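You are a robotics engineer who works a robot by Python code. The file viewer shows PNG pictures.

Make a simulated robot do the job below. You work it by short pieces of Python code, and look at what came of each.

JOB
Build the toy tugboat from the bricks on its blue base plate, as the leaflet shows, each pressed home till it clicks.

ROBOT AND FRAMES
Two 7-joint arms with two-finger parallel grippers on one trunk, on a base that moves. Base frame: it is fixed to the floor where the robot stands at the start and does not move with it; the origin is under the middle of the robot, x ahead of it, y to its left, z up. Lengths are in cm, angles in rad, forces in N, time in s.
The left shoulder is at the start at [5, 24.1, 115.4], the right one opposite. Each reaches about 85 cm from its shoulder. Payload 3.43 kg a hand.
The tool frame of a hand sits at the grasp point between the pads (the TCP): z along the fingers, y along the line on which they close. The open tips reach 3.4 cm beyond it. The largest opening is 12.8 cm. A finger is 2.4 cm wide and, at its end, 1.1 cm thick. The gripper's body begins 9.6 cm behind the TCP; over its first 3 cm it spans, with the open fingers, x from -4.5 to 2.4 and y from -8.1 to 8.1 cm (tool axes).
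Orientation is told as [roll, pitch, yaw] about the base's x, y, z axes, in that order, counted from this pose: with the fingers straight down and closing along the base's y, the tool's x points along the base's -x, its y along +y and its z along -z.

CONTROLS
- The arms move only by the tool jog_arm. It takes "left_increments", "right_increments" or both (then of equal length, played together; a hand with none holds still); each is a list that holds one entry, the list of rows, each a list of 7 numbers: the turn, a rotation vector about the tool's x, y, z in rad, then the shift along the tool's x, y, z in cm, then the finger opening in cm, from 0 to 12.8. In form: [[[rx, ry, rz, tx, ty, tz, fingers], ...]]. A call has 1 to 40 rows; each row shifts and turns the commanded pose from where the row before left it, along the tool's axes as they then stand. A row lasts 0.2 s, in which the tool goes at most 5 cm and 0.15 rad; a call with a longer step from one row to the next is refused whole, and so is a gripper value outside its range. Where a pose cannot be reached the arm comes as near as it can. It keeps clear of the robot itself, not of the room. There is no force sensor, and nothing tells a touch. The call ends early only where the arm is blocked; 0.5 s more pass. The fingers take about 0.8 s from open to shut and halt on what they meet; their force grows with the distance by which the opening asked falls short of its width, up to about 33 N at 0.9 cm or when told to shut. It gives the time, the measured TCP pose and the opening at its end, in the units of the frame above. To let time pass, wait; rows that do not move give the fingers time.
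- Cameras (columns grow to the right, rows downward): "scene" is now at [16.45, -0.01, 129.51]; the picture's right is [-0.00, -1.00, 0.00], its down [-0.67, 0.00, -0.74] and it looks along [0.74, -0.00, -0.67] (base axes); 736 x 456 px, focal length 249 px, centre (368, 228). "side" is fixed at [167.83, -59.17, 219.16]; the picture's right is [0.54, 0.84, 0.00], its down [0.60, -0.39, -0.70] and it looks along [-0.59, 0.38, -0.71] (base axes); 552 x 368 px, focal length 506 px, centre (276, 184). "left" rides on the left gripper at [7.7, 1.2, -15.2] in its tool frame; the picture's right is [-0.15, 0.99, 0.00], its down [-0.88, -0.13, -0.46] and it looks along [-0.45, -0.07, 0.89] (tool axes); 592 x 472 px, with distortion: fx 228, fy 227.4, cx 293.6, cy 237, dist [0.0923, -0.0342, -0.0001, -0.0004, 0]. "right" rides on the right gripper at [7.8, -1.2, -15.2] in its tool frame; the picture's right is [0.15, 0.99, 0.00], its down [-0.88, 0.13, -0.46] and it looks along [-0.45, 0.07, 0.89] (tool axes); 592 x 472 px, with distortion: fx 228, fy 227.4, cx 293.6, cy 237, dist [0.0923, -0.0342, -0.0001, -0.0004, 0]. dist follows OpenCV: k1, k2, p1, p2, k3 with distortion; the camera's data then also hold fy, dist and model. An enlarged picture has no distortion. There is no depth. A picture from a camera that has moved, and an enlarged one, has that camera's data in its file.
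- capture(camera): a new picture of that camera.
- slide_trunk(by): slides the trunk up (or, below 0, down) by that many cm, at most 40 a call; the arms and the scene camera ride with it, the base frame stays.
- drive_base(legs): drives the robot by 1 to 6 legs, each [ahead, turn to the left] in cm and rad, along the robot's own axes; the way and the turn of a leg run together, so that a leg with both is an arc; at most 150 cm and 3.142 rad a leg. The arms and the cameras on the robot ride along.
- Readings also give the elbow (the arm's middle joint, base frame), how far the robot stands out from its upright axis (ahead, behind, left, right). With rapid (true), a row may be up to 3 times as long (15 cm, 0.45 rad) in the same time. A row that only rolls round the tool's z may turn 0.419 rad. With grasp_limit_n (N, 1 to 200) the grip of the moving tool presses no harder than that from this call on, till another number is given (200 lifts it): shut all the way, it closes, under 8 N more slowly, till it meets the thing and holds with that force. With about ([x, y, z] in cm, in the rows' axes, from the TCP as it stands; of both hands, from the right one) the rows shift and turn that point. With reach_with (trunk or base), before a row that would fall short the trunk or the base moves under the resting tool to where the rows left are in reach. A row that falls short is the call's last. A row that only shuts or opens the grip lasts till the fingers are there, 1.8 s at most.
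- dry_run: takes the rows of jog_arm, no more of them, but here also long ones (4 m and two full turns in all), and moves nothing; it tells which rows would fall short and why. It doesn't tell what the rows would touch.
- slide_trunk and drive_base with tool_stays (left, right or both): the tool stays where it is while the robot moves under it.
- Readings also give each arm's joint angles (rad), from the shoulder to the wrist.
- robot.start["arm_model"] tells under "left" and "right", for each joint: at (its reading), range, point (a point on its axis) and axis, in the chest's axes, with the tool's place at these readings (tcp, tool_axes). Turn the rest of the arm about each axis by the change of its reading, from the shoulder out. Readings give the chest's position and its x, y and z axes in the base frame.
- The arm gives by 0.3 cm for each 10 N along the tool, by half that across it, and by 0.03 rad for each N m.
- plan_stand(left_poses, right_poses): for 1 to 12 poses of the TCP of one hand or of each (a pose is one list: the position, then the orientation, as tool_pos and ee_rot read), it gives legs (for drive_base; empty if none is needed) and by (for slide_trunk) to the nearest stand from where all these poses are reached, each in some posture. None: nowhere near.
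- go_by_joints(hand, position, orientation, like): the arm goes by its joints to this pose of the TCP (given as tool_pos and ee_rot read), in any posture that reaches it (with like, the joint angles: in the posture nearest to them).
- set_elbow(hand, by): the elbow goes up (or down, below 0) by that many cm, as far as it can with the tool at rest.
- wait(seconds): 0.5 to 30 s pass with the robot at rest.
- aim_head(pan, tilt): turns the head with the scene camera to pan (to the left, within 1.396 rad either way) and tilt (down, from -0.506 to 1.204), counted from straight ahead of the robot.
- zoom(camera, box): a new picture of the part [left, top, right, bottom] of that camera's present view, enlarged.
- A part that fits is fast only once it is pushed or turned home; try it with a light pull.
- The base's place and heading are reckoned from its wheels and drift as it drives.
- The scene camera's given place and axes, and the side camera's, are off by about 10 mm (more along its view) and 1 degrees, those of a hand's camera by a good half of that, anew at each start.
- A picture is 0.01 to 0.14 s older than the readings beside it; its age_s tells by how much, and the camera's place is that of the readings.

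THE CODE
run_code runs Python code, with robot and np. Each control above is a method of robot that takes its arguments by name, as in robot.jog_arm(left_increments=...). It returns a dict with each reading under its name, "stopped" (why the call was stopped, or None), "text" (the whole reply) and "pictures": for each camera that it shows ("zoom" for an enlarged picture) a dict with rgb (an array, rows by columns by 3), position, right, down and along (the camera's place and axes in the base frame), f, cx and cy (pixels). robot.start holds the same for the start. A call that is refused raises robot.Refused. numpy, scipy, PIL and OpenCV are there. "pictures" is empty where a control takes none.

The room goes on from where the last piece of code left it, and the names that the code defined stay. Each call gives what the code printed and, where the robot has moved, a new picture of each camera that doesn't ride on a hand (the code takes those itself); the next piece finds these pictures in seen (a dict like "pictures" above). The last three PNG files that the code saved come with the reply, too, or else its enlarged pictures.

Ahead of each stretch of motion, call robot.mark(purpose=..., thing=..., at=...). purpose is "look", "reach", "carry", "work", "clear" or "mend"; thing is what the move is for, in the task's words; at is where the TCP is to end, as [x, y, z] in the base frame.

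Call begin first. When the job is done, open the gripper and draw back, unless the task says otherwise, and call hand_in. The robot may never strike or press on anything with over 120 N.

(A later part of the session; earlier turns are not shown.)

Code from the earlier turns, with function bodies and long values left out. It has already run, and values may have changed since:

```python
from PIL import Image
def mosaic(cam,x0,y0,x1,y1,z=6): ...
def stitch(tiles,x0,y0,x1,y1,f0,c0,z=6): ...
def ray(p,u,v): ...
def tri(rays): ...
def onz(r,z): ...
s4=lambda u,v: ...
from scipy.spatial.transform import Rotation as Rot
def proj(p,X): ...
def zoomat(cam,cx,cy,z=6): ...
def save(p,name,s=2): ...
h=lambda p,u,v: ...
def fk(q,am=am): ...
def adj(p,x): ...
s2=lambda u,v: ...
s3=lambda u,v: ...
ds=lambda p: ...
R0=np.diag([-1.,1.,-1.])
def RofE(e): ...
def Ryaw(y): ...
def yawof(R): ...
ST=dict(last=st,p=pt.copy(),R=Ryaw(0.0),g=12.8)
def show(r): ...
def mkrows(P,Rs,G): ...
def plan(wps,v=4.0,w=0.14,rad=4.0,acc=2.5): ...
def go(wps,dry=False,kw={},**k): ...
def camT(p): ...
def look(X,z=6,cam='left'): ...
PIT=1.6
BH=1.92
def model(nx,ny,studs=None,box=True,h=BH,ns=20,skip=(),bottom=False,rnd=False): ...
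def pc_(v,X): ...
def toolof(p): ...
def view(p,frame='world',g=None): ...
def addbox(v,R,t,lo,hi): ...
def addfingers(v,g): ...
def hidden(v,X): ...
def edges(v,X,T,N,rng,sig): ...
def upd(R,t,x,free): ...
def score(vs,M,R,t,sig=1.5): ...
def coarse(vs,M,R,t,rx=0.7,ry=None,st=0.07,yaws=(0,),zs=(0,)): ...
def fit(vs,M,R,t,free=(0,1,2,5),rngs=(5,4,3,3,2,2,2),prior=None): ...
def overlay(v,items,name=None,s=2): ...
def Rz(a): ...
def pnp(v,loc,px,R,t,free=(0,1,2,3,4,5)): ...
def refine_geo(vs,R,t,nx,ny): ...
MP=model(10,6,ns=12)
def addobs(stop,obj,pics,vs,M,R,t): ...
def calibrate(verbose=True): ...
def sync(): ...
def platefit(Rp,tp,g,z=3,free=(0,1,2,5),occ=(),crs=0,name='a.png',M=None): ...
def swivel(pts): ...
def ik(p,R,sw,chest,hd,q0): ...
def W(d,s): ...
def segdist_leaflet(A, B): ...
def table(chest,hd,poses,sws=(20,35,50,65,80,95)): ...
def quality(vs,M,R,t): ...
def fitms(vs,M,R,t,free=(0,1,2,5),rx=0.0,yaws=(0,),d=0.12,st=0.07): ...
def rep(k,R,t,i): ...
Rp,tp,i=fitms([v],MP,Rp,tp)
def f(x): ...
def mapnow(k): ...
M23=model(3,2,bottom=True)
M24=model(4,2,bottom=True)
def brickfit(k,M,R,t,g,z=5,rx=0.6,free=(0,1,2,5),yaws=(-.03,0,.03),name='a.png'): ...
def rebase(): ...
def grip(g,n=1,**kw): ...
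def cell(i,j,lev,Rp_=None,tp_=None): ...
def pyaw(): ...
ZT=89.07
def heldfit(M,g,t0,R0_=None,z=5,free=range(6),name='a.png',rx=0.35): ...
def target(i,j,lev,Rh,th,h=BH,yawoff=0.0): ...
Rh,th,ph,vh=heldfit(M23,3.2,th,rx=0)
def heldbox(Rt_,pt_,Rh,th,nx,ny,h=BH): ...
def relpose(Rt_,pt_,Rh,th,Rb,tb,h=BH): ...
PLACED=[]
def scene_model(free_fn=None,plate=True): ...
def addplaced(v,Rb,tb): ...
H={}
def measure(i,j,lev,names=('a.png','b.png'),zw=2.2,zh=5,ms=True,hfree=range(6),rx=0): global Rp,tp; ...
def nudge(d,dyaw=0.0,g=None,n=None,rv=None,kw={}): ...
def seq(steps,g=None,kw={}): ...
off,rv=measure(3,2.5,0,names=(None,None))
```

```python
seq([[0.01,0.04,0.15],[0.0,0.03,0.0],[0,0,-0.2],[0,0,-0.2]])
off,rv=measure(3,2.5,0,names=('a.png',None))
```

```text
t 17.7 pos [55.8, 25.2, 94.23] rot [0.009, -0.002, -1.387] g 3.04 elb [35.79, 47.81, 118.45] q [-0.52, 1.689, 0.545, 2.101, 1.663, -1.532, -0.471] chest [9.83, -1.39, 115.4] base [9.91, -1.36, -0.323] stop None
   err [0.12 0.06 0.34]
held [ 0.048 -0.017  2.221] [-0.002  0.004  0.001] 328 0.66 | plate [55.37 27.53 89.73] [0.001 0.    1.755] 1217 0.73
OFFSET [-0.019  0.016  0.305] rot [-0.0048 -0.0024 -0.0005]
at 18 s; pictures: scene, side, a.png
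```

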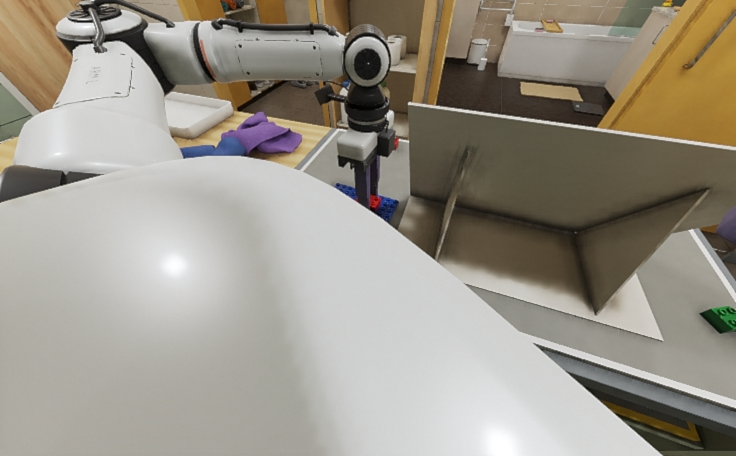

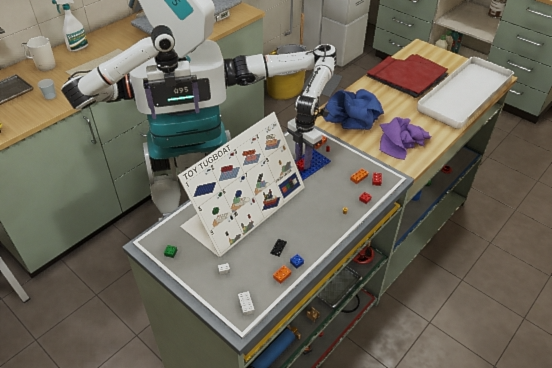

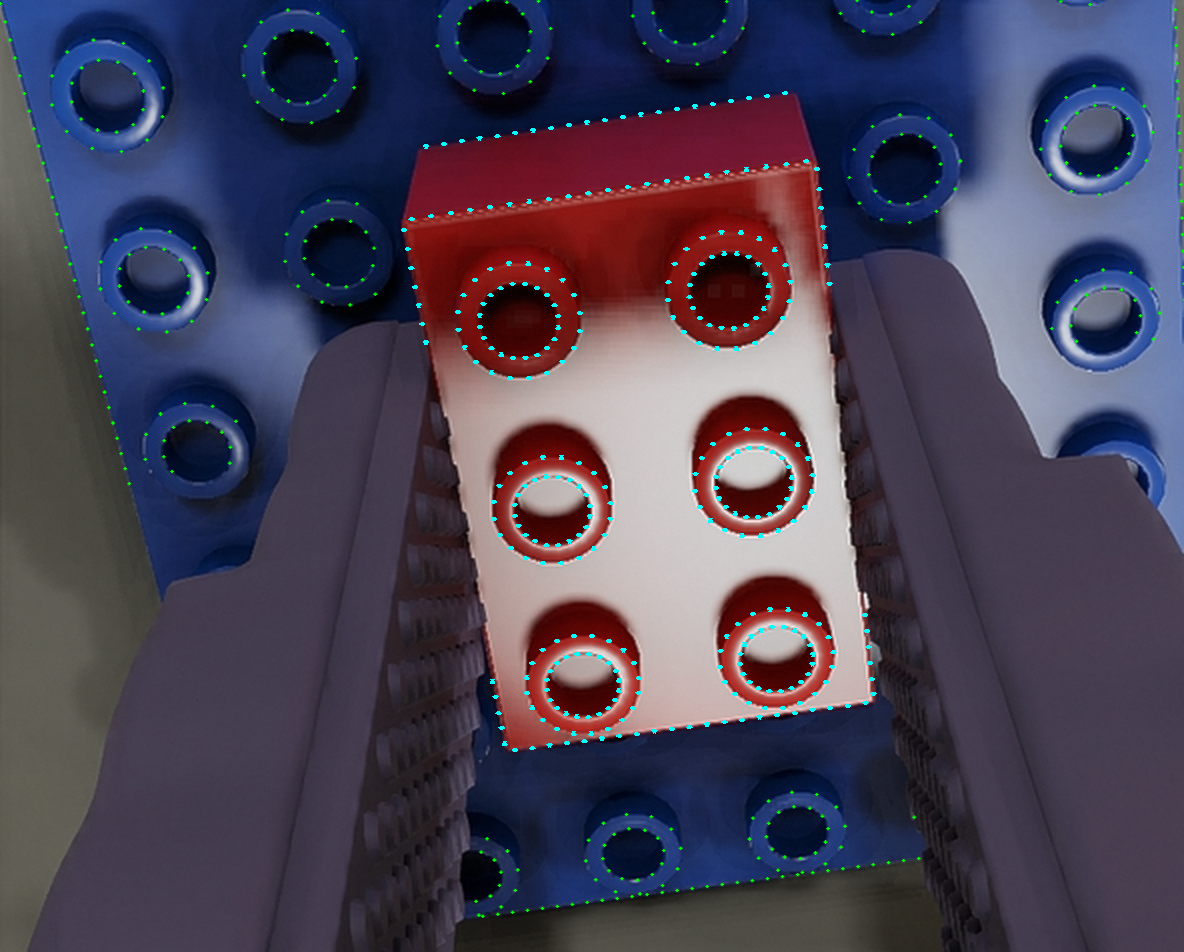

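```python
seq([[0,0,-0.25],[0,0,-0.25],[0,0,-0.25]])
off,rv=measure(3,2.5,0,names=('a.png',None))
```

```text
t 18.6 pos [55.73, 25.15, 93.8] rot [0.012, -0.001, -1.388] g 3.04 elb [35.78, 47.6, 118.77] q [-0.525, 1.688, 0.538, 2.103, 1.655, -1.522, -0.471] chest [9.64, -1.48, 115.31] base [9.91, -1.36, -0.323] stop None
   err [0.05 0.01 0.66]
held [ 0.045 -0.017  2.226] [-0.003  0.003  0.001] 327 0.64 | plate [55.31 27.58 89.61] [ 0.    -0.001  1.756] 1209 0.73
OFFSET [-0.024  0.013 -0.009] rot [-0.0094 -0.0014 -0.0009]
at 19 s; pictures: scene, side, a.png
```

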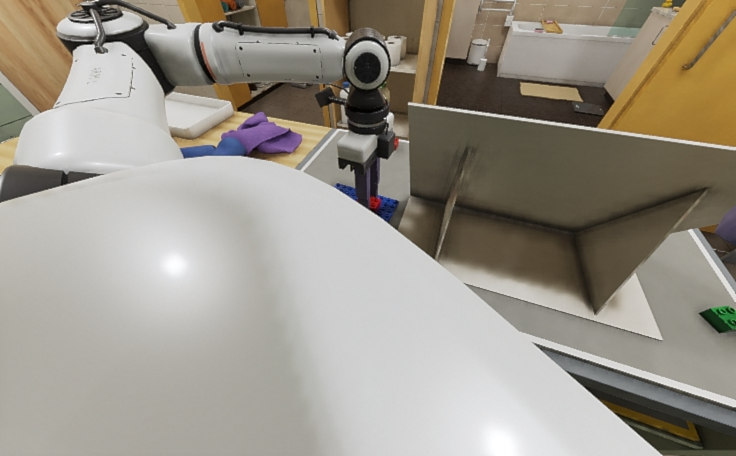

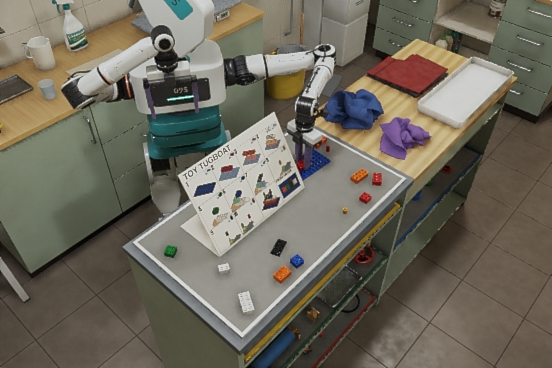

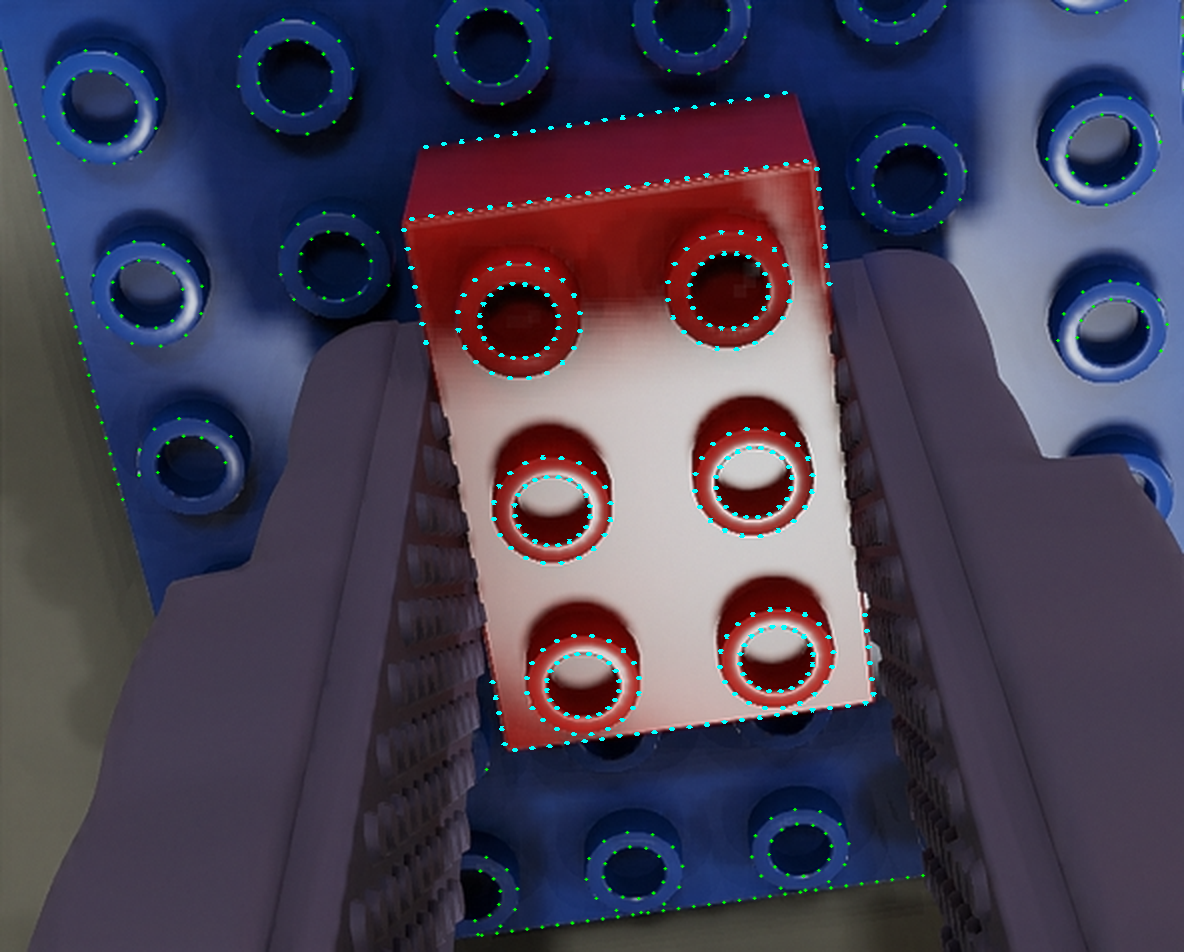

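```python
seq([[0,0,0.45],[0,0,0.3],[0,0,0.2]])
off,rv=measure(3,2.5,0,names=('a.png',None))
```

```text
t 19.6 pos [55.71, 25.1, 94.02] rot [0.007, -0.004, -1.387] g 3.04 elb [35.71, 47.38, 118.27] q [-0.515, 1.688, 0.539, 2.103, 1.663, -1.532, -0.473] chest [9.84, -1.48, 115.33] base [9.91, -1.36, -0.323] stop None
   err [ 0.03 -0.04 -0.07]
held [ 0.047 -0.017  2.223] [-0.003  0.003  0.001] 327 0.65 | plate [55.28 27.64 89.91] [ 0.006 -0.003  1.756] 1199 0.72
OFFSET [-0.021  0.012 -0.005] rot [-0.0077 -0.0007 -0.0009]
at 20 s; pictures: scene, side, a.png
```

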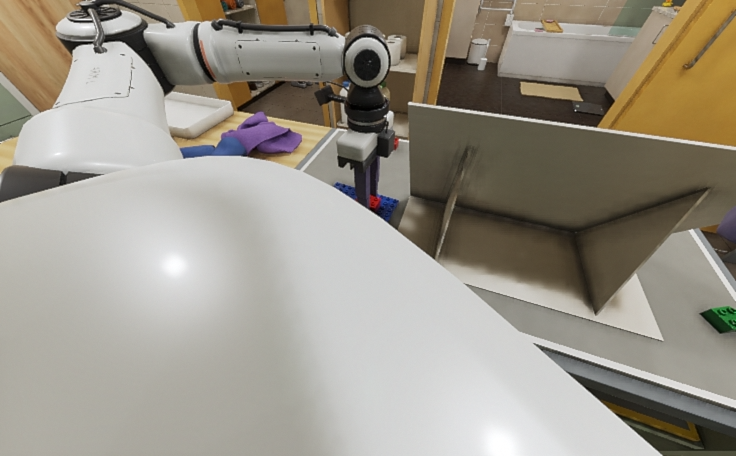

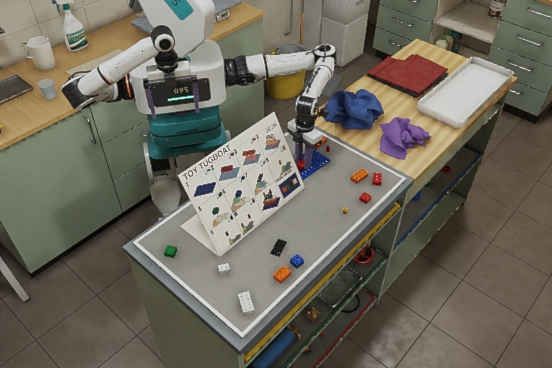

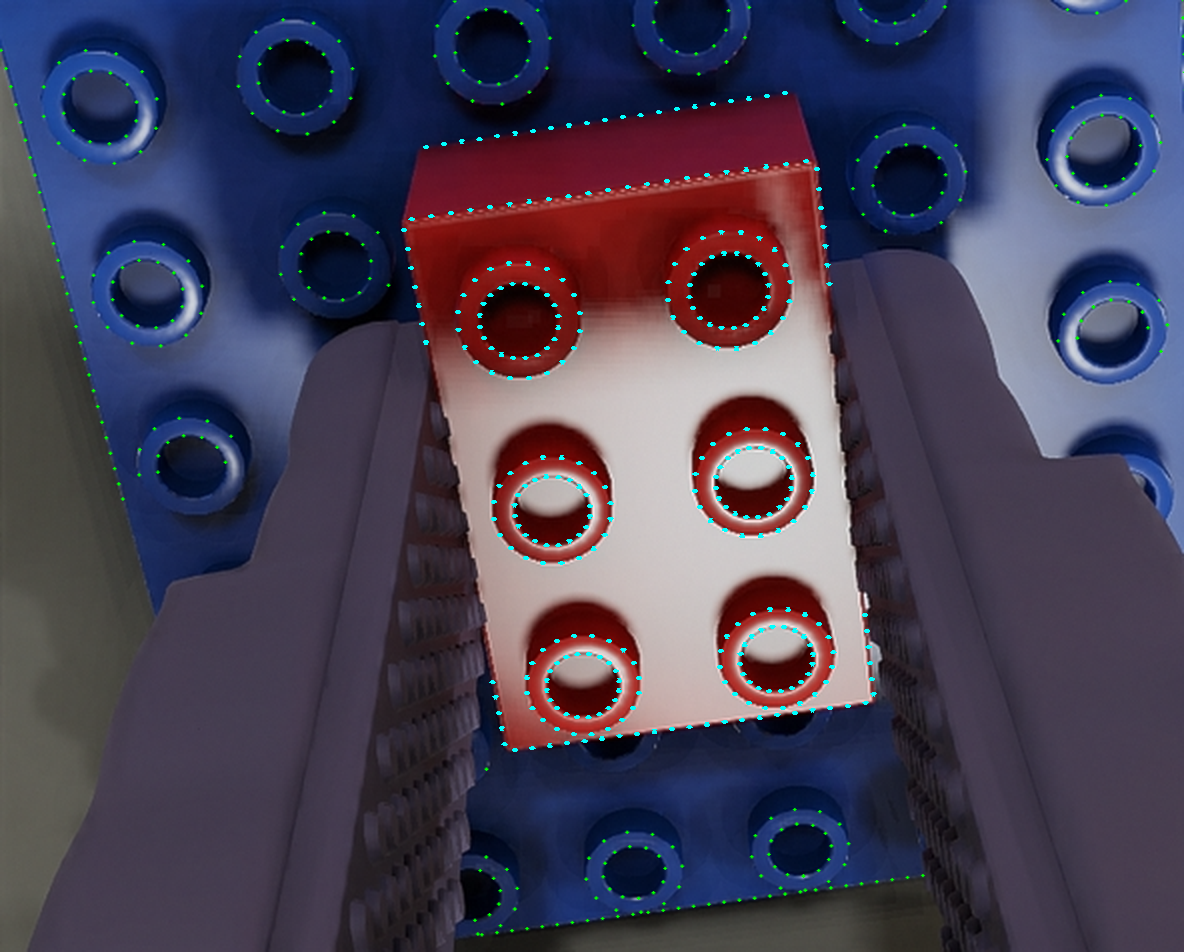

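```python
BIAS=np.array([-0.02,0.012,0])
def release(g,down=0.28):
    robot.mark(purpose='clear',thing=H['name'],at=list(map(float,ST['p']+[0,0,3])))
    P=[ST['p']-[0,0,down]]*3
    rows=mkrows(P,[ST['R']]*3,[ST['g'],g,g])
    r=robot.jog_arm(left_increments=[rows]);ST.update(p=P[-1],g=g,last=r);show(r)
H['name']='first red 2x3 brick'
release(4.4)
tp[2]=89.69
PLACED.append(('redA',3,2.5,BH,3,2,M23,0,BH))
xy,y=mapnow('redB');print(xy,y)
robot.mark(purpose='reach',thing='second red 2x3 brick',at=[float(xy[0]),float(xy[1]),93.2])
p0=ST['p'].copy()
go([(p0+[0,0,4.5],ST['yaw'],4.4),([*xy,98.5],y,4.4),([*xy,96.0],y,4.4)],rad=2.5)
sync()
RB,tB,pB,vB=brickfit('redB',M23,Rz(y),np.array([*xy,ZT+BH]),4.4,z=4)
```

```text
t 20.4 pos [55.64, 25.24, 93.75] rot [0.007, -0.004, -1.387] g 4.44 elb [35.71, 47.38, 118.27] q [-0.52, 1.688, 0.534, 2.103, 1.66, -1.525, -0.473] chest [9.84, -1.48, 115.34] base [9.91, -1.36, -0.323] stop None
[76.17186716 44.54088077] -0.7414362018828662
t 23.1 pos [76.07, 44.44, 96.03] rot [0.004, -0.002, -0.742] g 4.44 elb [46.48, 37.93, 121.59] q [-1.152, 2.166, 0.686, 0.621, 2.138, -1.466, -0.908] chest [9.86, -1.42, 115.6] base [9.91, -1.36, -0.323] stop None
   err [-0.1  -0.1   0.03] rows 11
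tool by cam [76.069 44.287 95.995] read [76.07, 44.44, 96.03] cmd [76.172 44.541 96.   ]
redB [75.83  44.008 90.898] [ 0.      0.     -0.7231] n 364 med 0.25 q 0.73
at 23 s; pictures: scene, side, a.png
```

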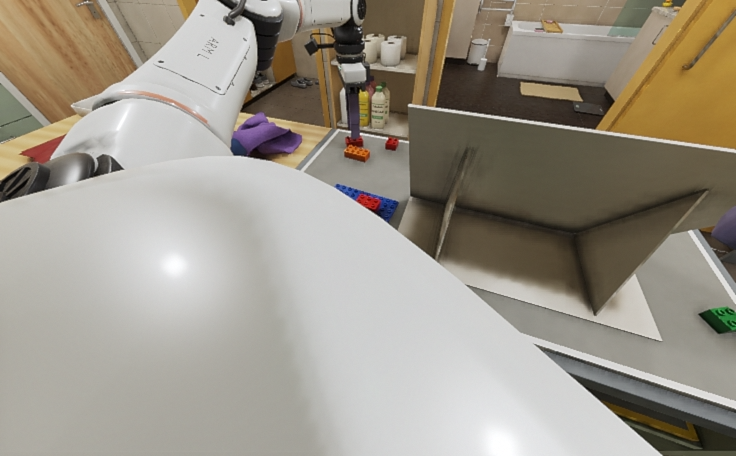

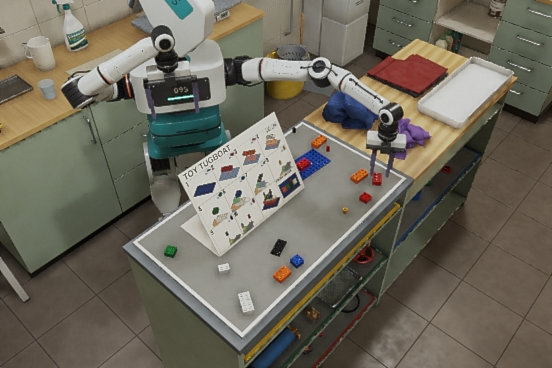

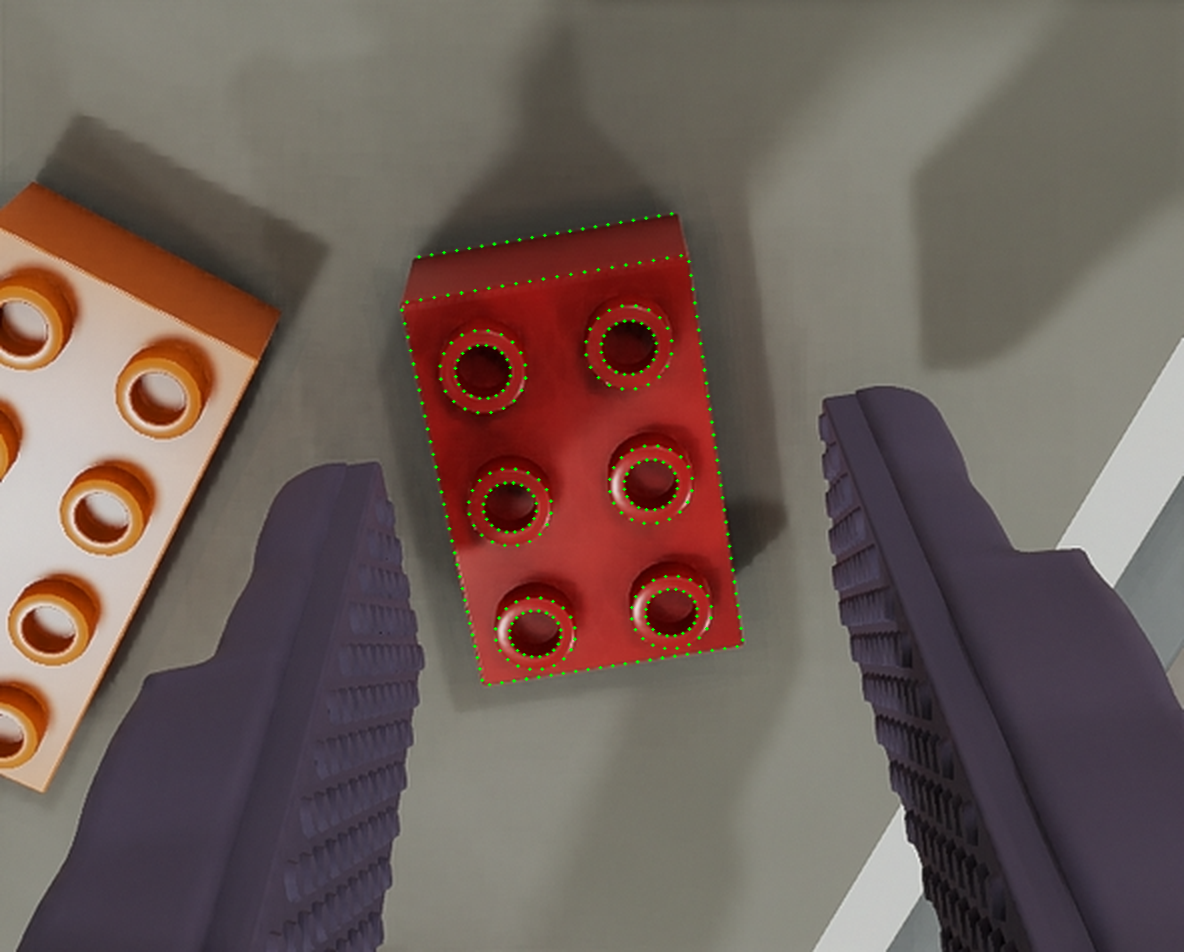

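```python
xy,y=mapnow('orB');RO,tO,pO,vO=brickfit('orB',M24,Rz(y),np.array([*(xy-[.3,.4]),ZT+BH]),4.4,z=4,name='b.png')
C=np.array([[a*3.2,b*1.6,0] for a in np.linspace(-1,1,40) for b in (-1,1)])@RO.T+tO;Cl=(C-tB)@RB
m=abs(Cl[:,0])<1.25;print('orange nearest within the finger span',abs(Cl[m,1]).min())
def take(Rb,tb,pic,depth=2.22,dx=0.0,yo=0.0,g=None):
    """lower the open fingers round the part (top face to tool z=depth) and shut"""
    Rt_,pt_=toolof(pic);g=ST['g'] if g is None else g
    dy=np.arctan2(Rb[1,0],Rb[0,0])+yo-yawof(Rt_);dy=(dy+np.pi)%(2*np.pi)-np.pi
    goal=ST['p']+(tb+Rb@[dx,0,0]+[0,0,depth]-pt_);R=Rz(dy)@ST['R']
    dz=ST['p'][2]-goal[2]
    P=[np.r_[goal[:2],goal[2]+dz*f] for f in (0.8,0.45,0.15,0.0)]
    rows=mkrows(P+[goal],[R]*5,[g]*4+[0.0])
    d=robot.dry_run(left_increments=[rows]);assert 'every row' in d['text'],d['text']
    r=robot.jog_arm(left_increments=[rows]);ST.update(p=goal,R=R,g=0.0,last=r,yaw=ST['yaw']+dy);show(r);return r
if abs(Cl[m,1]).min()>3.55:
    take(RB,tB,pB)
    Rh,th,ph,vh=heldfit(M23,3.2,[0,0,2.2])
```

```text
orB [71.15  39.482 90.856] [ 0.      0.     -1.4009] n 438 med 0.25 q 0.7
orange nearest within the finger span 3.854428797738488
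t 25.3 pos [75.98, 44.26, 93.26] rot [0.004, -0.002, -0.719] g 3.02 elb [46.59, 38.13, 120.96] q [-1.178, 2.154, 0.644, 0.672, 2.173, -1.391, -0.867] chest [9.88, -1.43, 115.6] base [9.91, -1.36, -0.323] stop None
held [-0.018 -0.015  2.243] rot [-0.004  -0.0048 -0.0033] 340 0.25 0.66
at 25 s; pictures: scene, side, b.png, a.png
```

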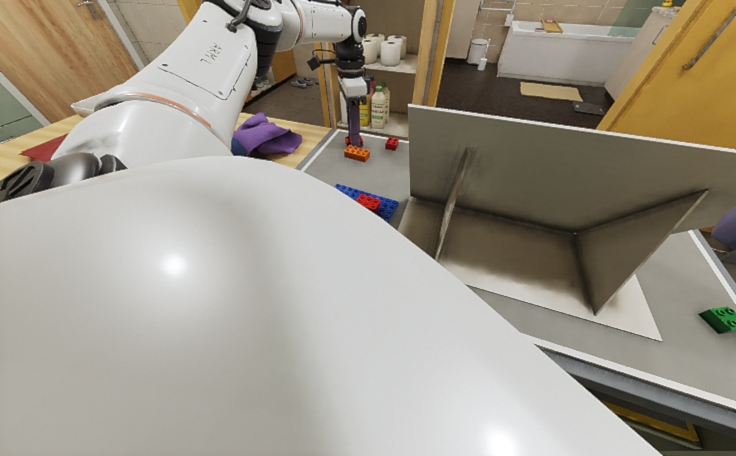

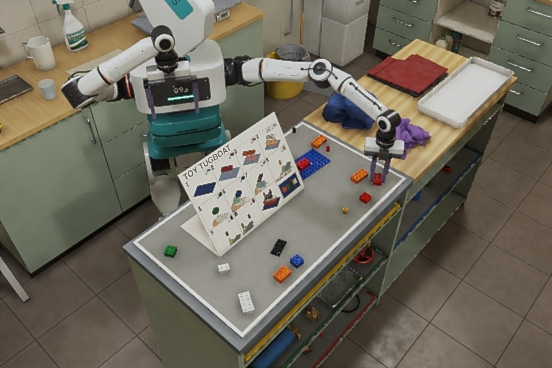

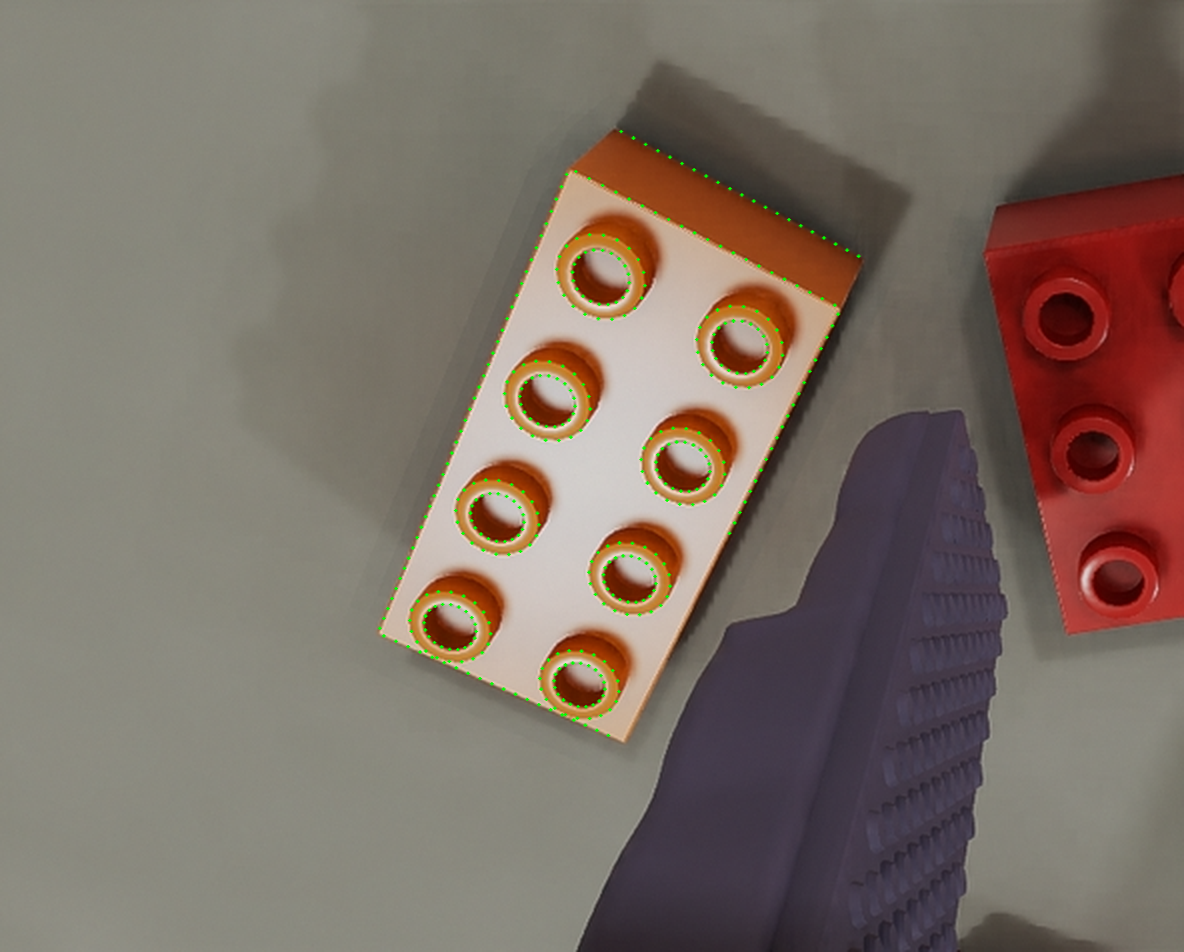

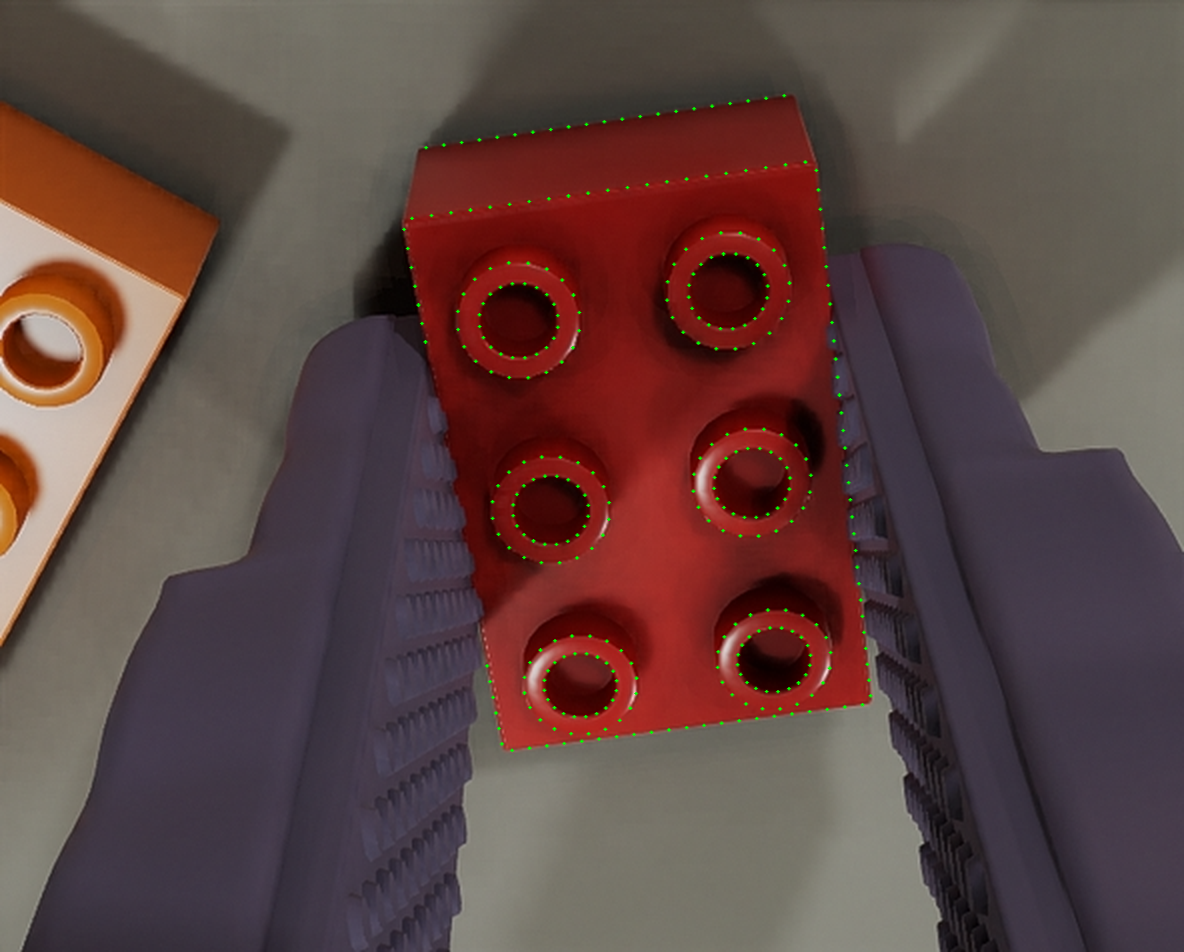

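```python
H.clear();H.update(name='second red 2x3 brick',M=M23,R=Rh,t=th,nx=3,ny=2,h=BH,yo=0)
pT,RT=target(6+0.35/PIT,2.5,0.9,R0,th)
robot.mark(purpose='carry',thing=H['name'],at=list(map(float,target(6,2.5,0,R0,th)[0])))
p0=ST['p'].copy()
go([(p0+[0,0,4.6],ST['yaw'],0),(pT+[0,0,3.0]+Rp@[0.5,0,0],pyaw(),0),(pT,pyaw(),0)],v=3.5,rad=2.0)
off,rv=measure(6,2.5,0)
```

```text
t 28.2 pos [54.8, 30.42, 94.76] rot [0.001, 0.002, -1.389] g 3.02 elb [32.53, 48.42, 110.06] q [-0.248, 1.372, 0.483, 2.082, 1.508, -1.864, -0.634] chest [9.81, -1.36, 115.29] base [9.91, -1.36, -0.323] stop None
   err [0.02 0.05 0.01] rows 12
held [-0.004 -0.011  2.223] [-0.003  0.002 -0.003] 328 0.64 | plate [55.27 27.67 89.8 ] [-0.008  0.001  1.758] 1430 0.67
OFFSET [ 0.508 -0.106  0.873] rot [ 0.0079 -0.0041 -0.0071]
at 28 s; pictures: scene, side, a.png, b.png
```

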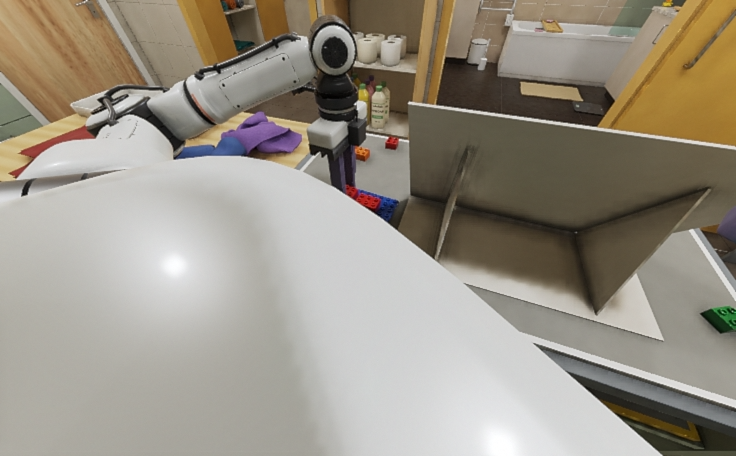

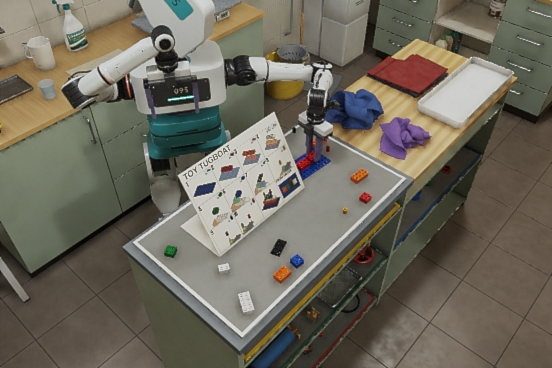

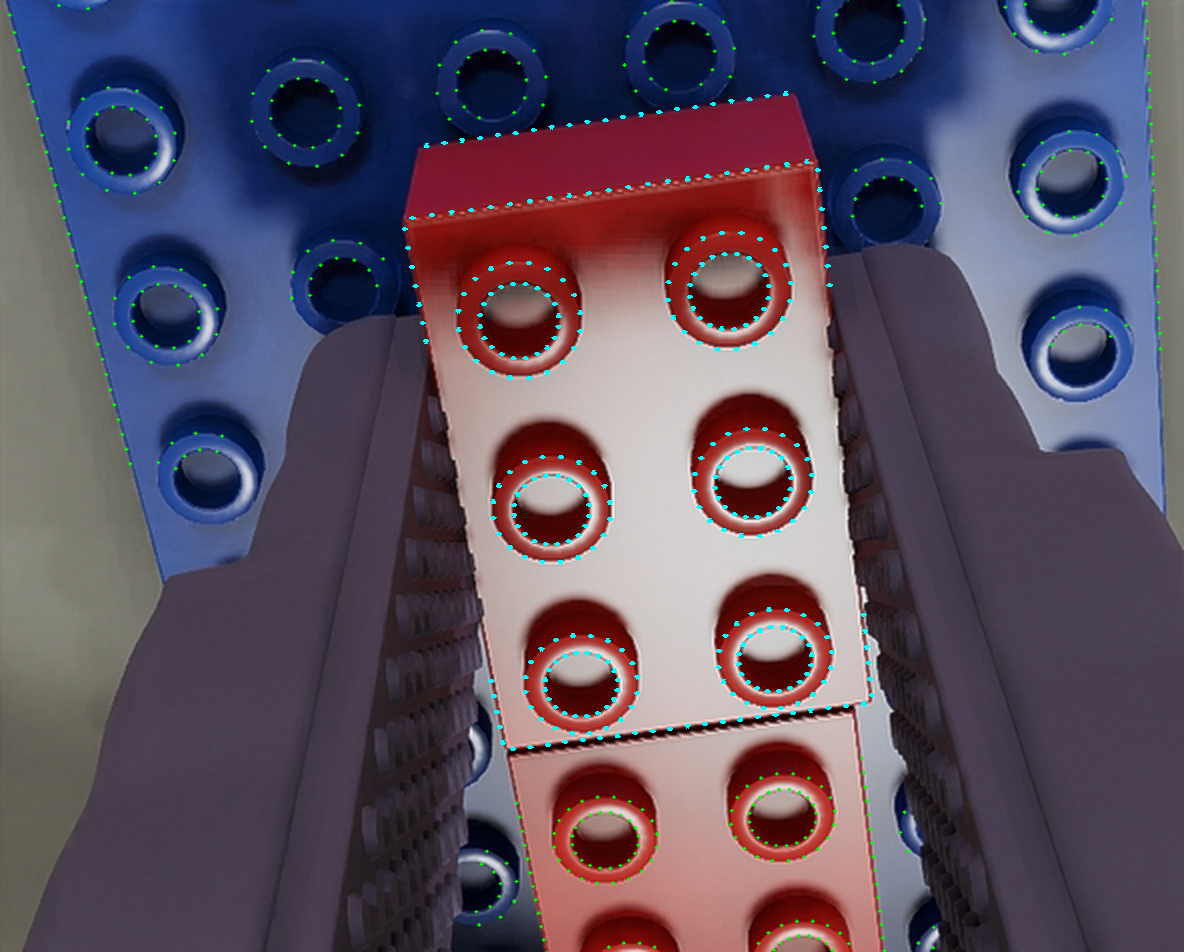

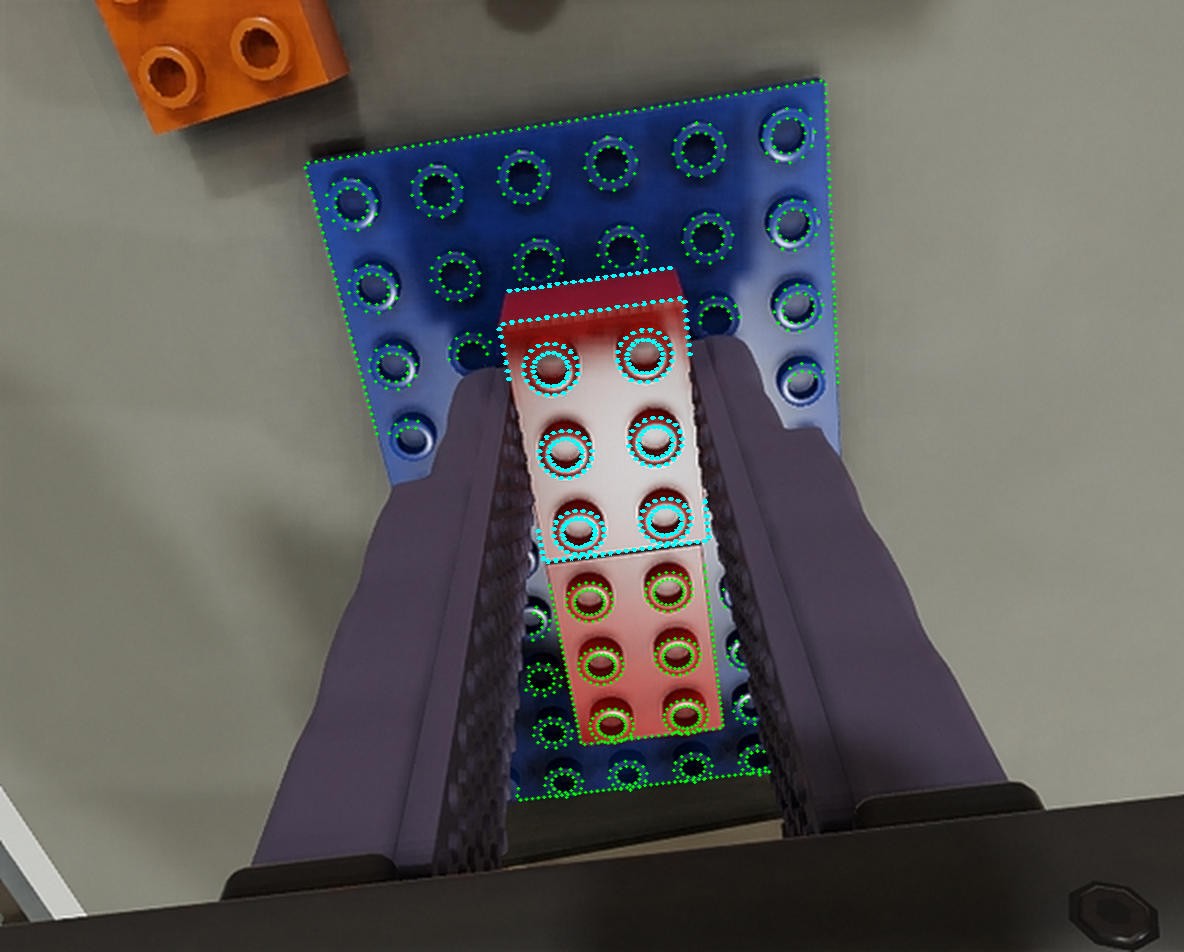

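```python
e=off-BIAS
nudge([-e[0]+0.03,-e[1],0.52-e[2]],dyaw=-rv[2])
off,rv=measure(6,2.5,0,names=('a.png',None))
```

```text
t 28.9 pos [54.82, 29.87, 94.37] rot [0.001, 0.002, -1.377] g 3.02 elb [32.46, 48.88, 110.24] q [-0.246, 1.393, 0.452, 2.087, 1.515, -1.831, -0.606] chest [9.81, -1.37, 115.29] base [9.91, -1.36, -0.323] stop None
   err [ 0.06  0.01 -0.03]
held [-0.003 -0.011  2.222] [-0.001  0.003 -0.003] 328 0.62 | plate [55.29 27.67 89.88] [-0.006  0.     1.758] 1461 0.67
OFFSET [-0.026 -0.027  0.471] rot [ 0.0074 -0.0073  0.0021]
at 29 s; pictures: scene, side, a.png
```

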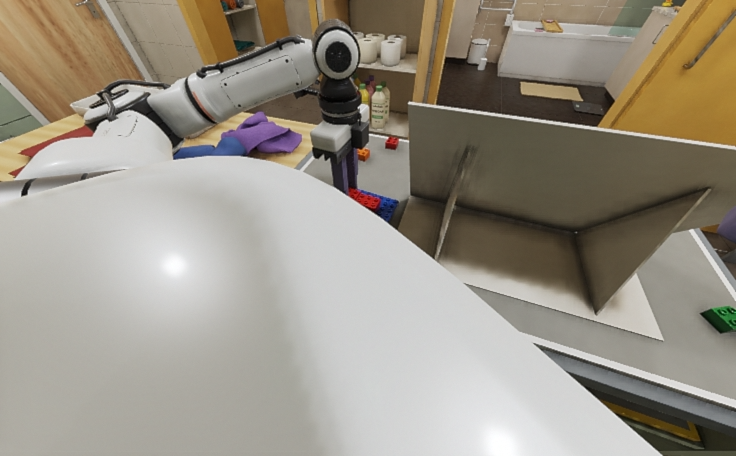

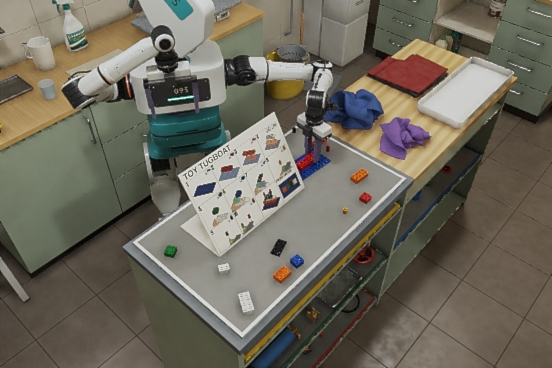

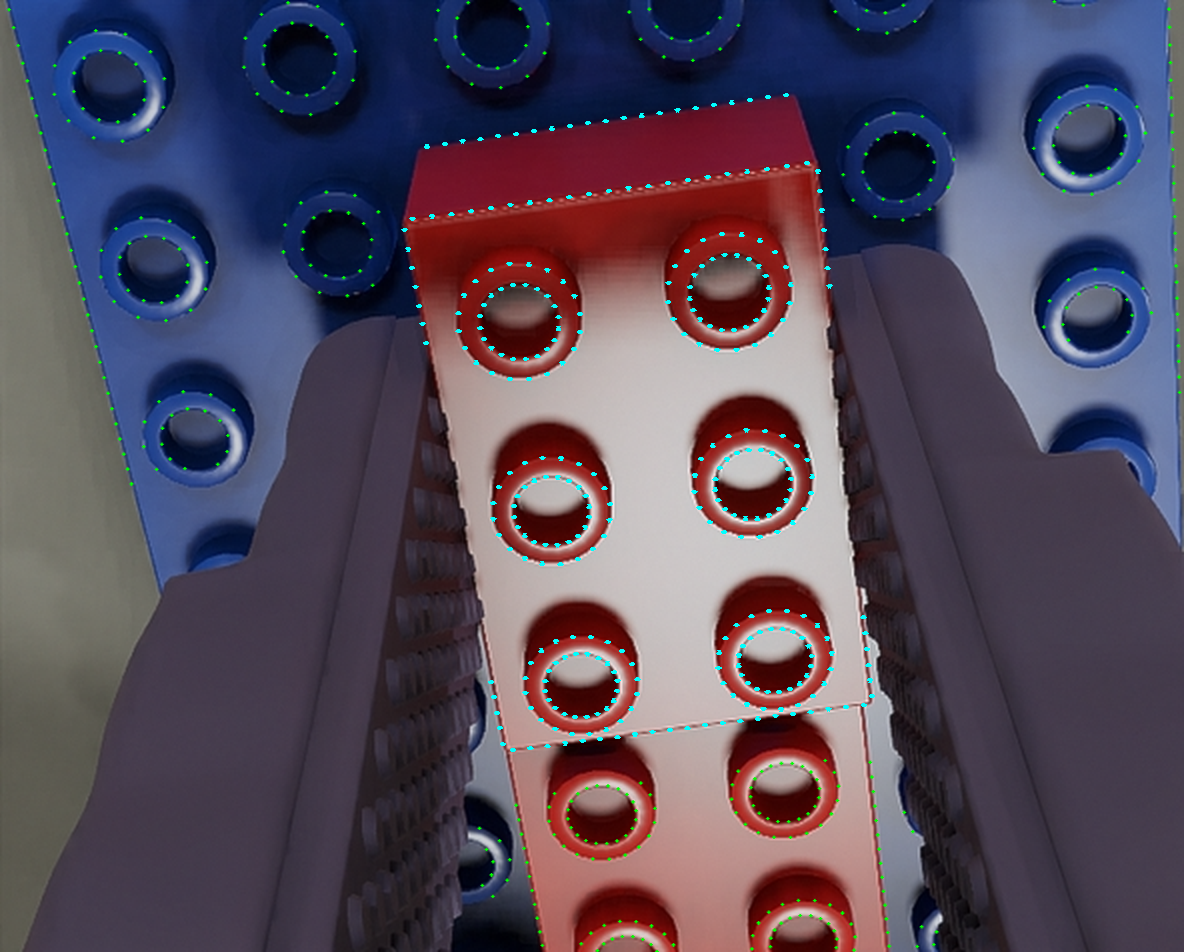

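```python
robot.mark(purpose='work',thing=H['name'],at=list(map(float,ST['p']-[0,0,.47])))
e=off-BIAS
seq([[-e[0],-e[1],-0.04],[0,0,-0.15],[0,0,-0.3],[0,0,-0.4],[0,0,-0.35]])
off,rv=measure(6,2.5,0,names=('a.png',None))
```

```text
t 30.2 pos [54.7, 29.9, 93.8] rot [0.009, -0.001, -1.379] g 3.02 elb [32.46, 48.48, 109.7] q [-0.255, 1.372, 0.454, 2.094, 1.491, -1.827, -0.611] chest [9.71, -1.53, 115.35] base [9.91, -1.36, -0.323] stop None
   err [-0.02  0.04  0.64]
held [-0.004 -0.012  2.224] [-0.003  0.002 -0.003] 328 0.64 | plate [55.27 27.55 89.73] [-0.008 -0.     1.757] 1382 0.67
OFFSET [-0.023  0.002 -0.052] rot [ 0.0027 -0.0013  0.0002]
at 30 s; pictures: scene, side, a.png
```

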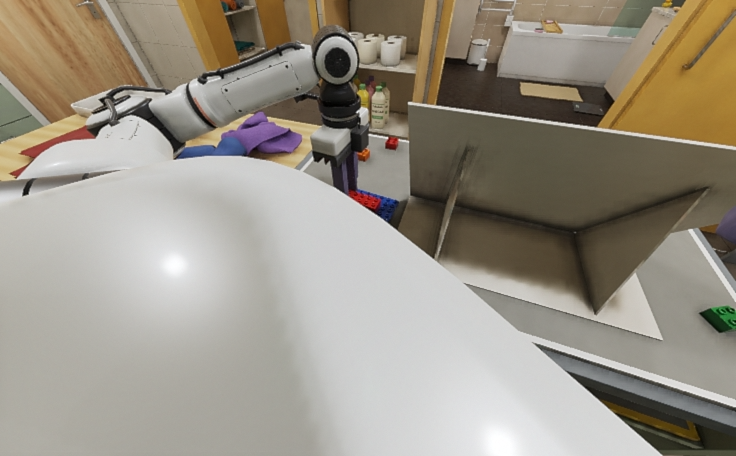

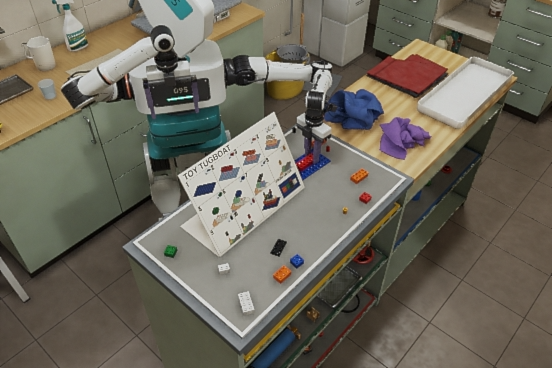

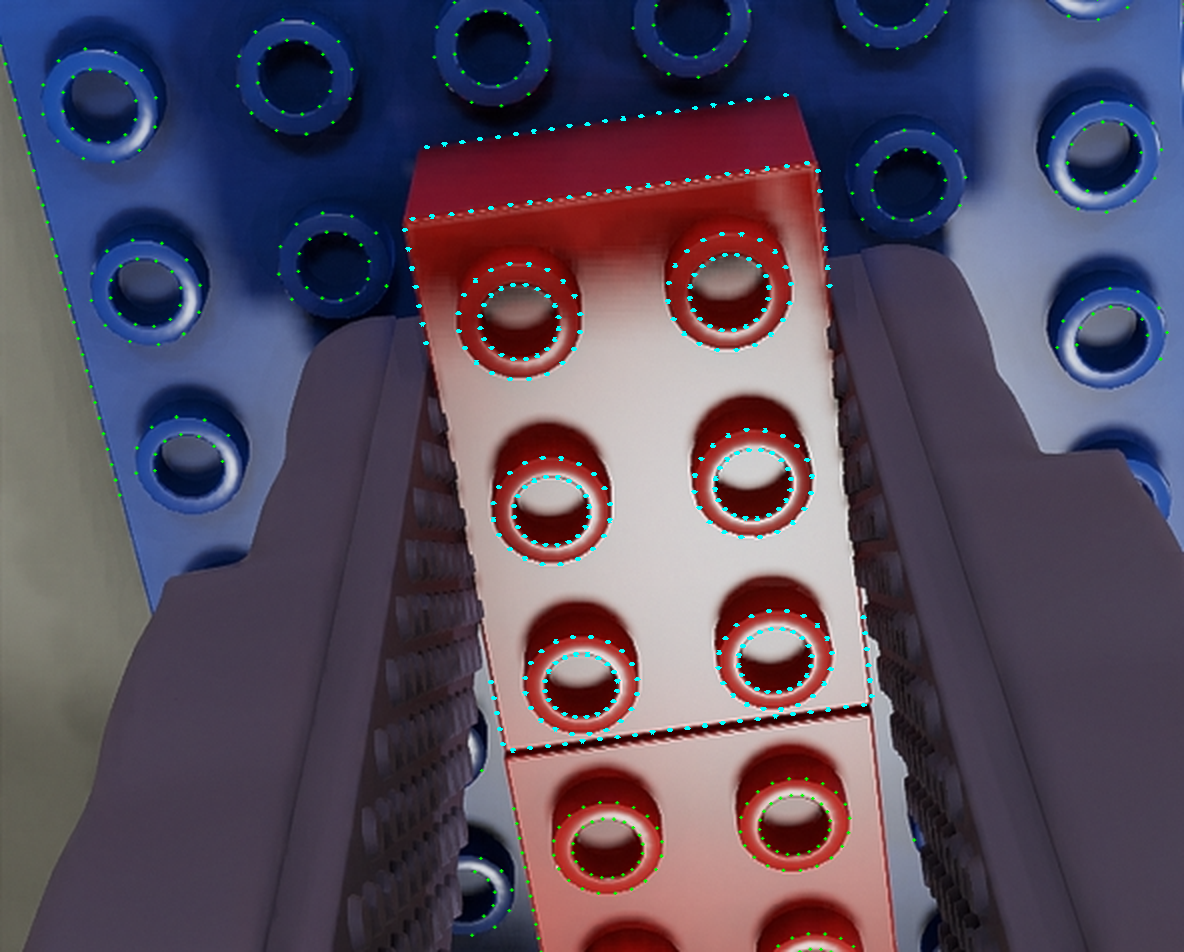

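```python
def pull(i,j,lev,extra=0.25,**k):
    dz=ST['last']['left_tool_pos'][2]-ST['p'][2];z0=tp[2]
    seq([[0,0,dz*0.6],[0,0,dz*0.4+0.05],[0,0,extra]])
    off,rv=measure(i,j,lev,names=('a.png',None),**k);ok=abs(off[2])<0.1;print('plate rose',round(tp[2]-z0,2),'HOLDS' if ok else 'FREE');H['z0']=z0;return ok
if pull(6,2.5,0):
    release(4.8,0.3);tp[2]=89.72
    PLACED.append(('redB',6,2.5,BH,3,2,M23,0,BH))
    y=np.arctan2(RO[1,0],RO[0,0]);xy=tO[:2]+RO[:2,0]*(-0.6)+[0.1,0.2]
    robot.mark(purpose='reach',thing='first orange 2x4 brick',at=[float(xy[0]),float(xy[1]),93.2])
    p0=ST['p'].copy()
    go([(p0+[0,0,4.5],ST['yaw'],4.8),([*xy,98.5],y,4.8),([*xy,96.0],y,4.8)],rad=2.5)
    RO,tO,pO,vO=brickfit('orB',M24,RO,np.array([*tO[:2],ZT+BH]),4.8,z=4,name='b.png')
```

```text
t 31.0 pos [54.74, 29.89, 94.09] rot [0.002, 0.001, -1.378] g 3.02 elb [32.53, 48.73, 110.15] q [-0.246, 1.386, 0.445, 2.093, 1.506, -1.827, -0.604] chest [9.68, -1.51, 115.22] base [9.91, -1.36, -0.323] stop None
   err [ 0.02  0.03 -0.01]
held [-0.004 -0.011  2.222] [-0.003  0.002 -0.003] 327 0.63 | plate [55.14 27.62 89.77] [-0.004 -0.004  1.758] 1425 0.67
OFFSET [-0.024  0.002 -0.055] rot [ 0.0047 -0.002   0.0006]
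plate rose 0.04 HOLDS
t 32.1 pos [54.78, 29.86, 93.73] rot [0.002, 0.001, -1.378] g 4.84 elb [32.78, 48.81, 110.58] q [-0.25, 1.382, 0.443, 2.093, 1.499, -1.824, -0.606] chest [9.68, -1.51, 115.24] base [9.91, -1.36, -0.323] stop None
t 34.4 pos [71.18, 40.28, 96.08] rot [0.002, 0.005, -1.4] g 4.84 elb [41.62, 42.56, 124.13] q [-0.761, 2.012, 0.459, 1.168, 2.0, -1.386, -1.258] chest [9.67, -1.51, 115.24] base [9.91, -1.36, -0.323] stop None
   err [0.03 0.01 0.08] rows 9
orB [71.395 39.583 90.987] [ 0.      0.     -1.4013] n 466 med 0.25 q 0.69
at 34 s; pictures: scene, side, a.png, b.png
```

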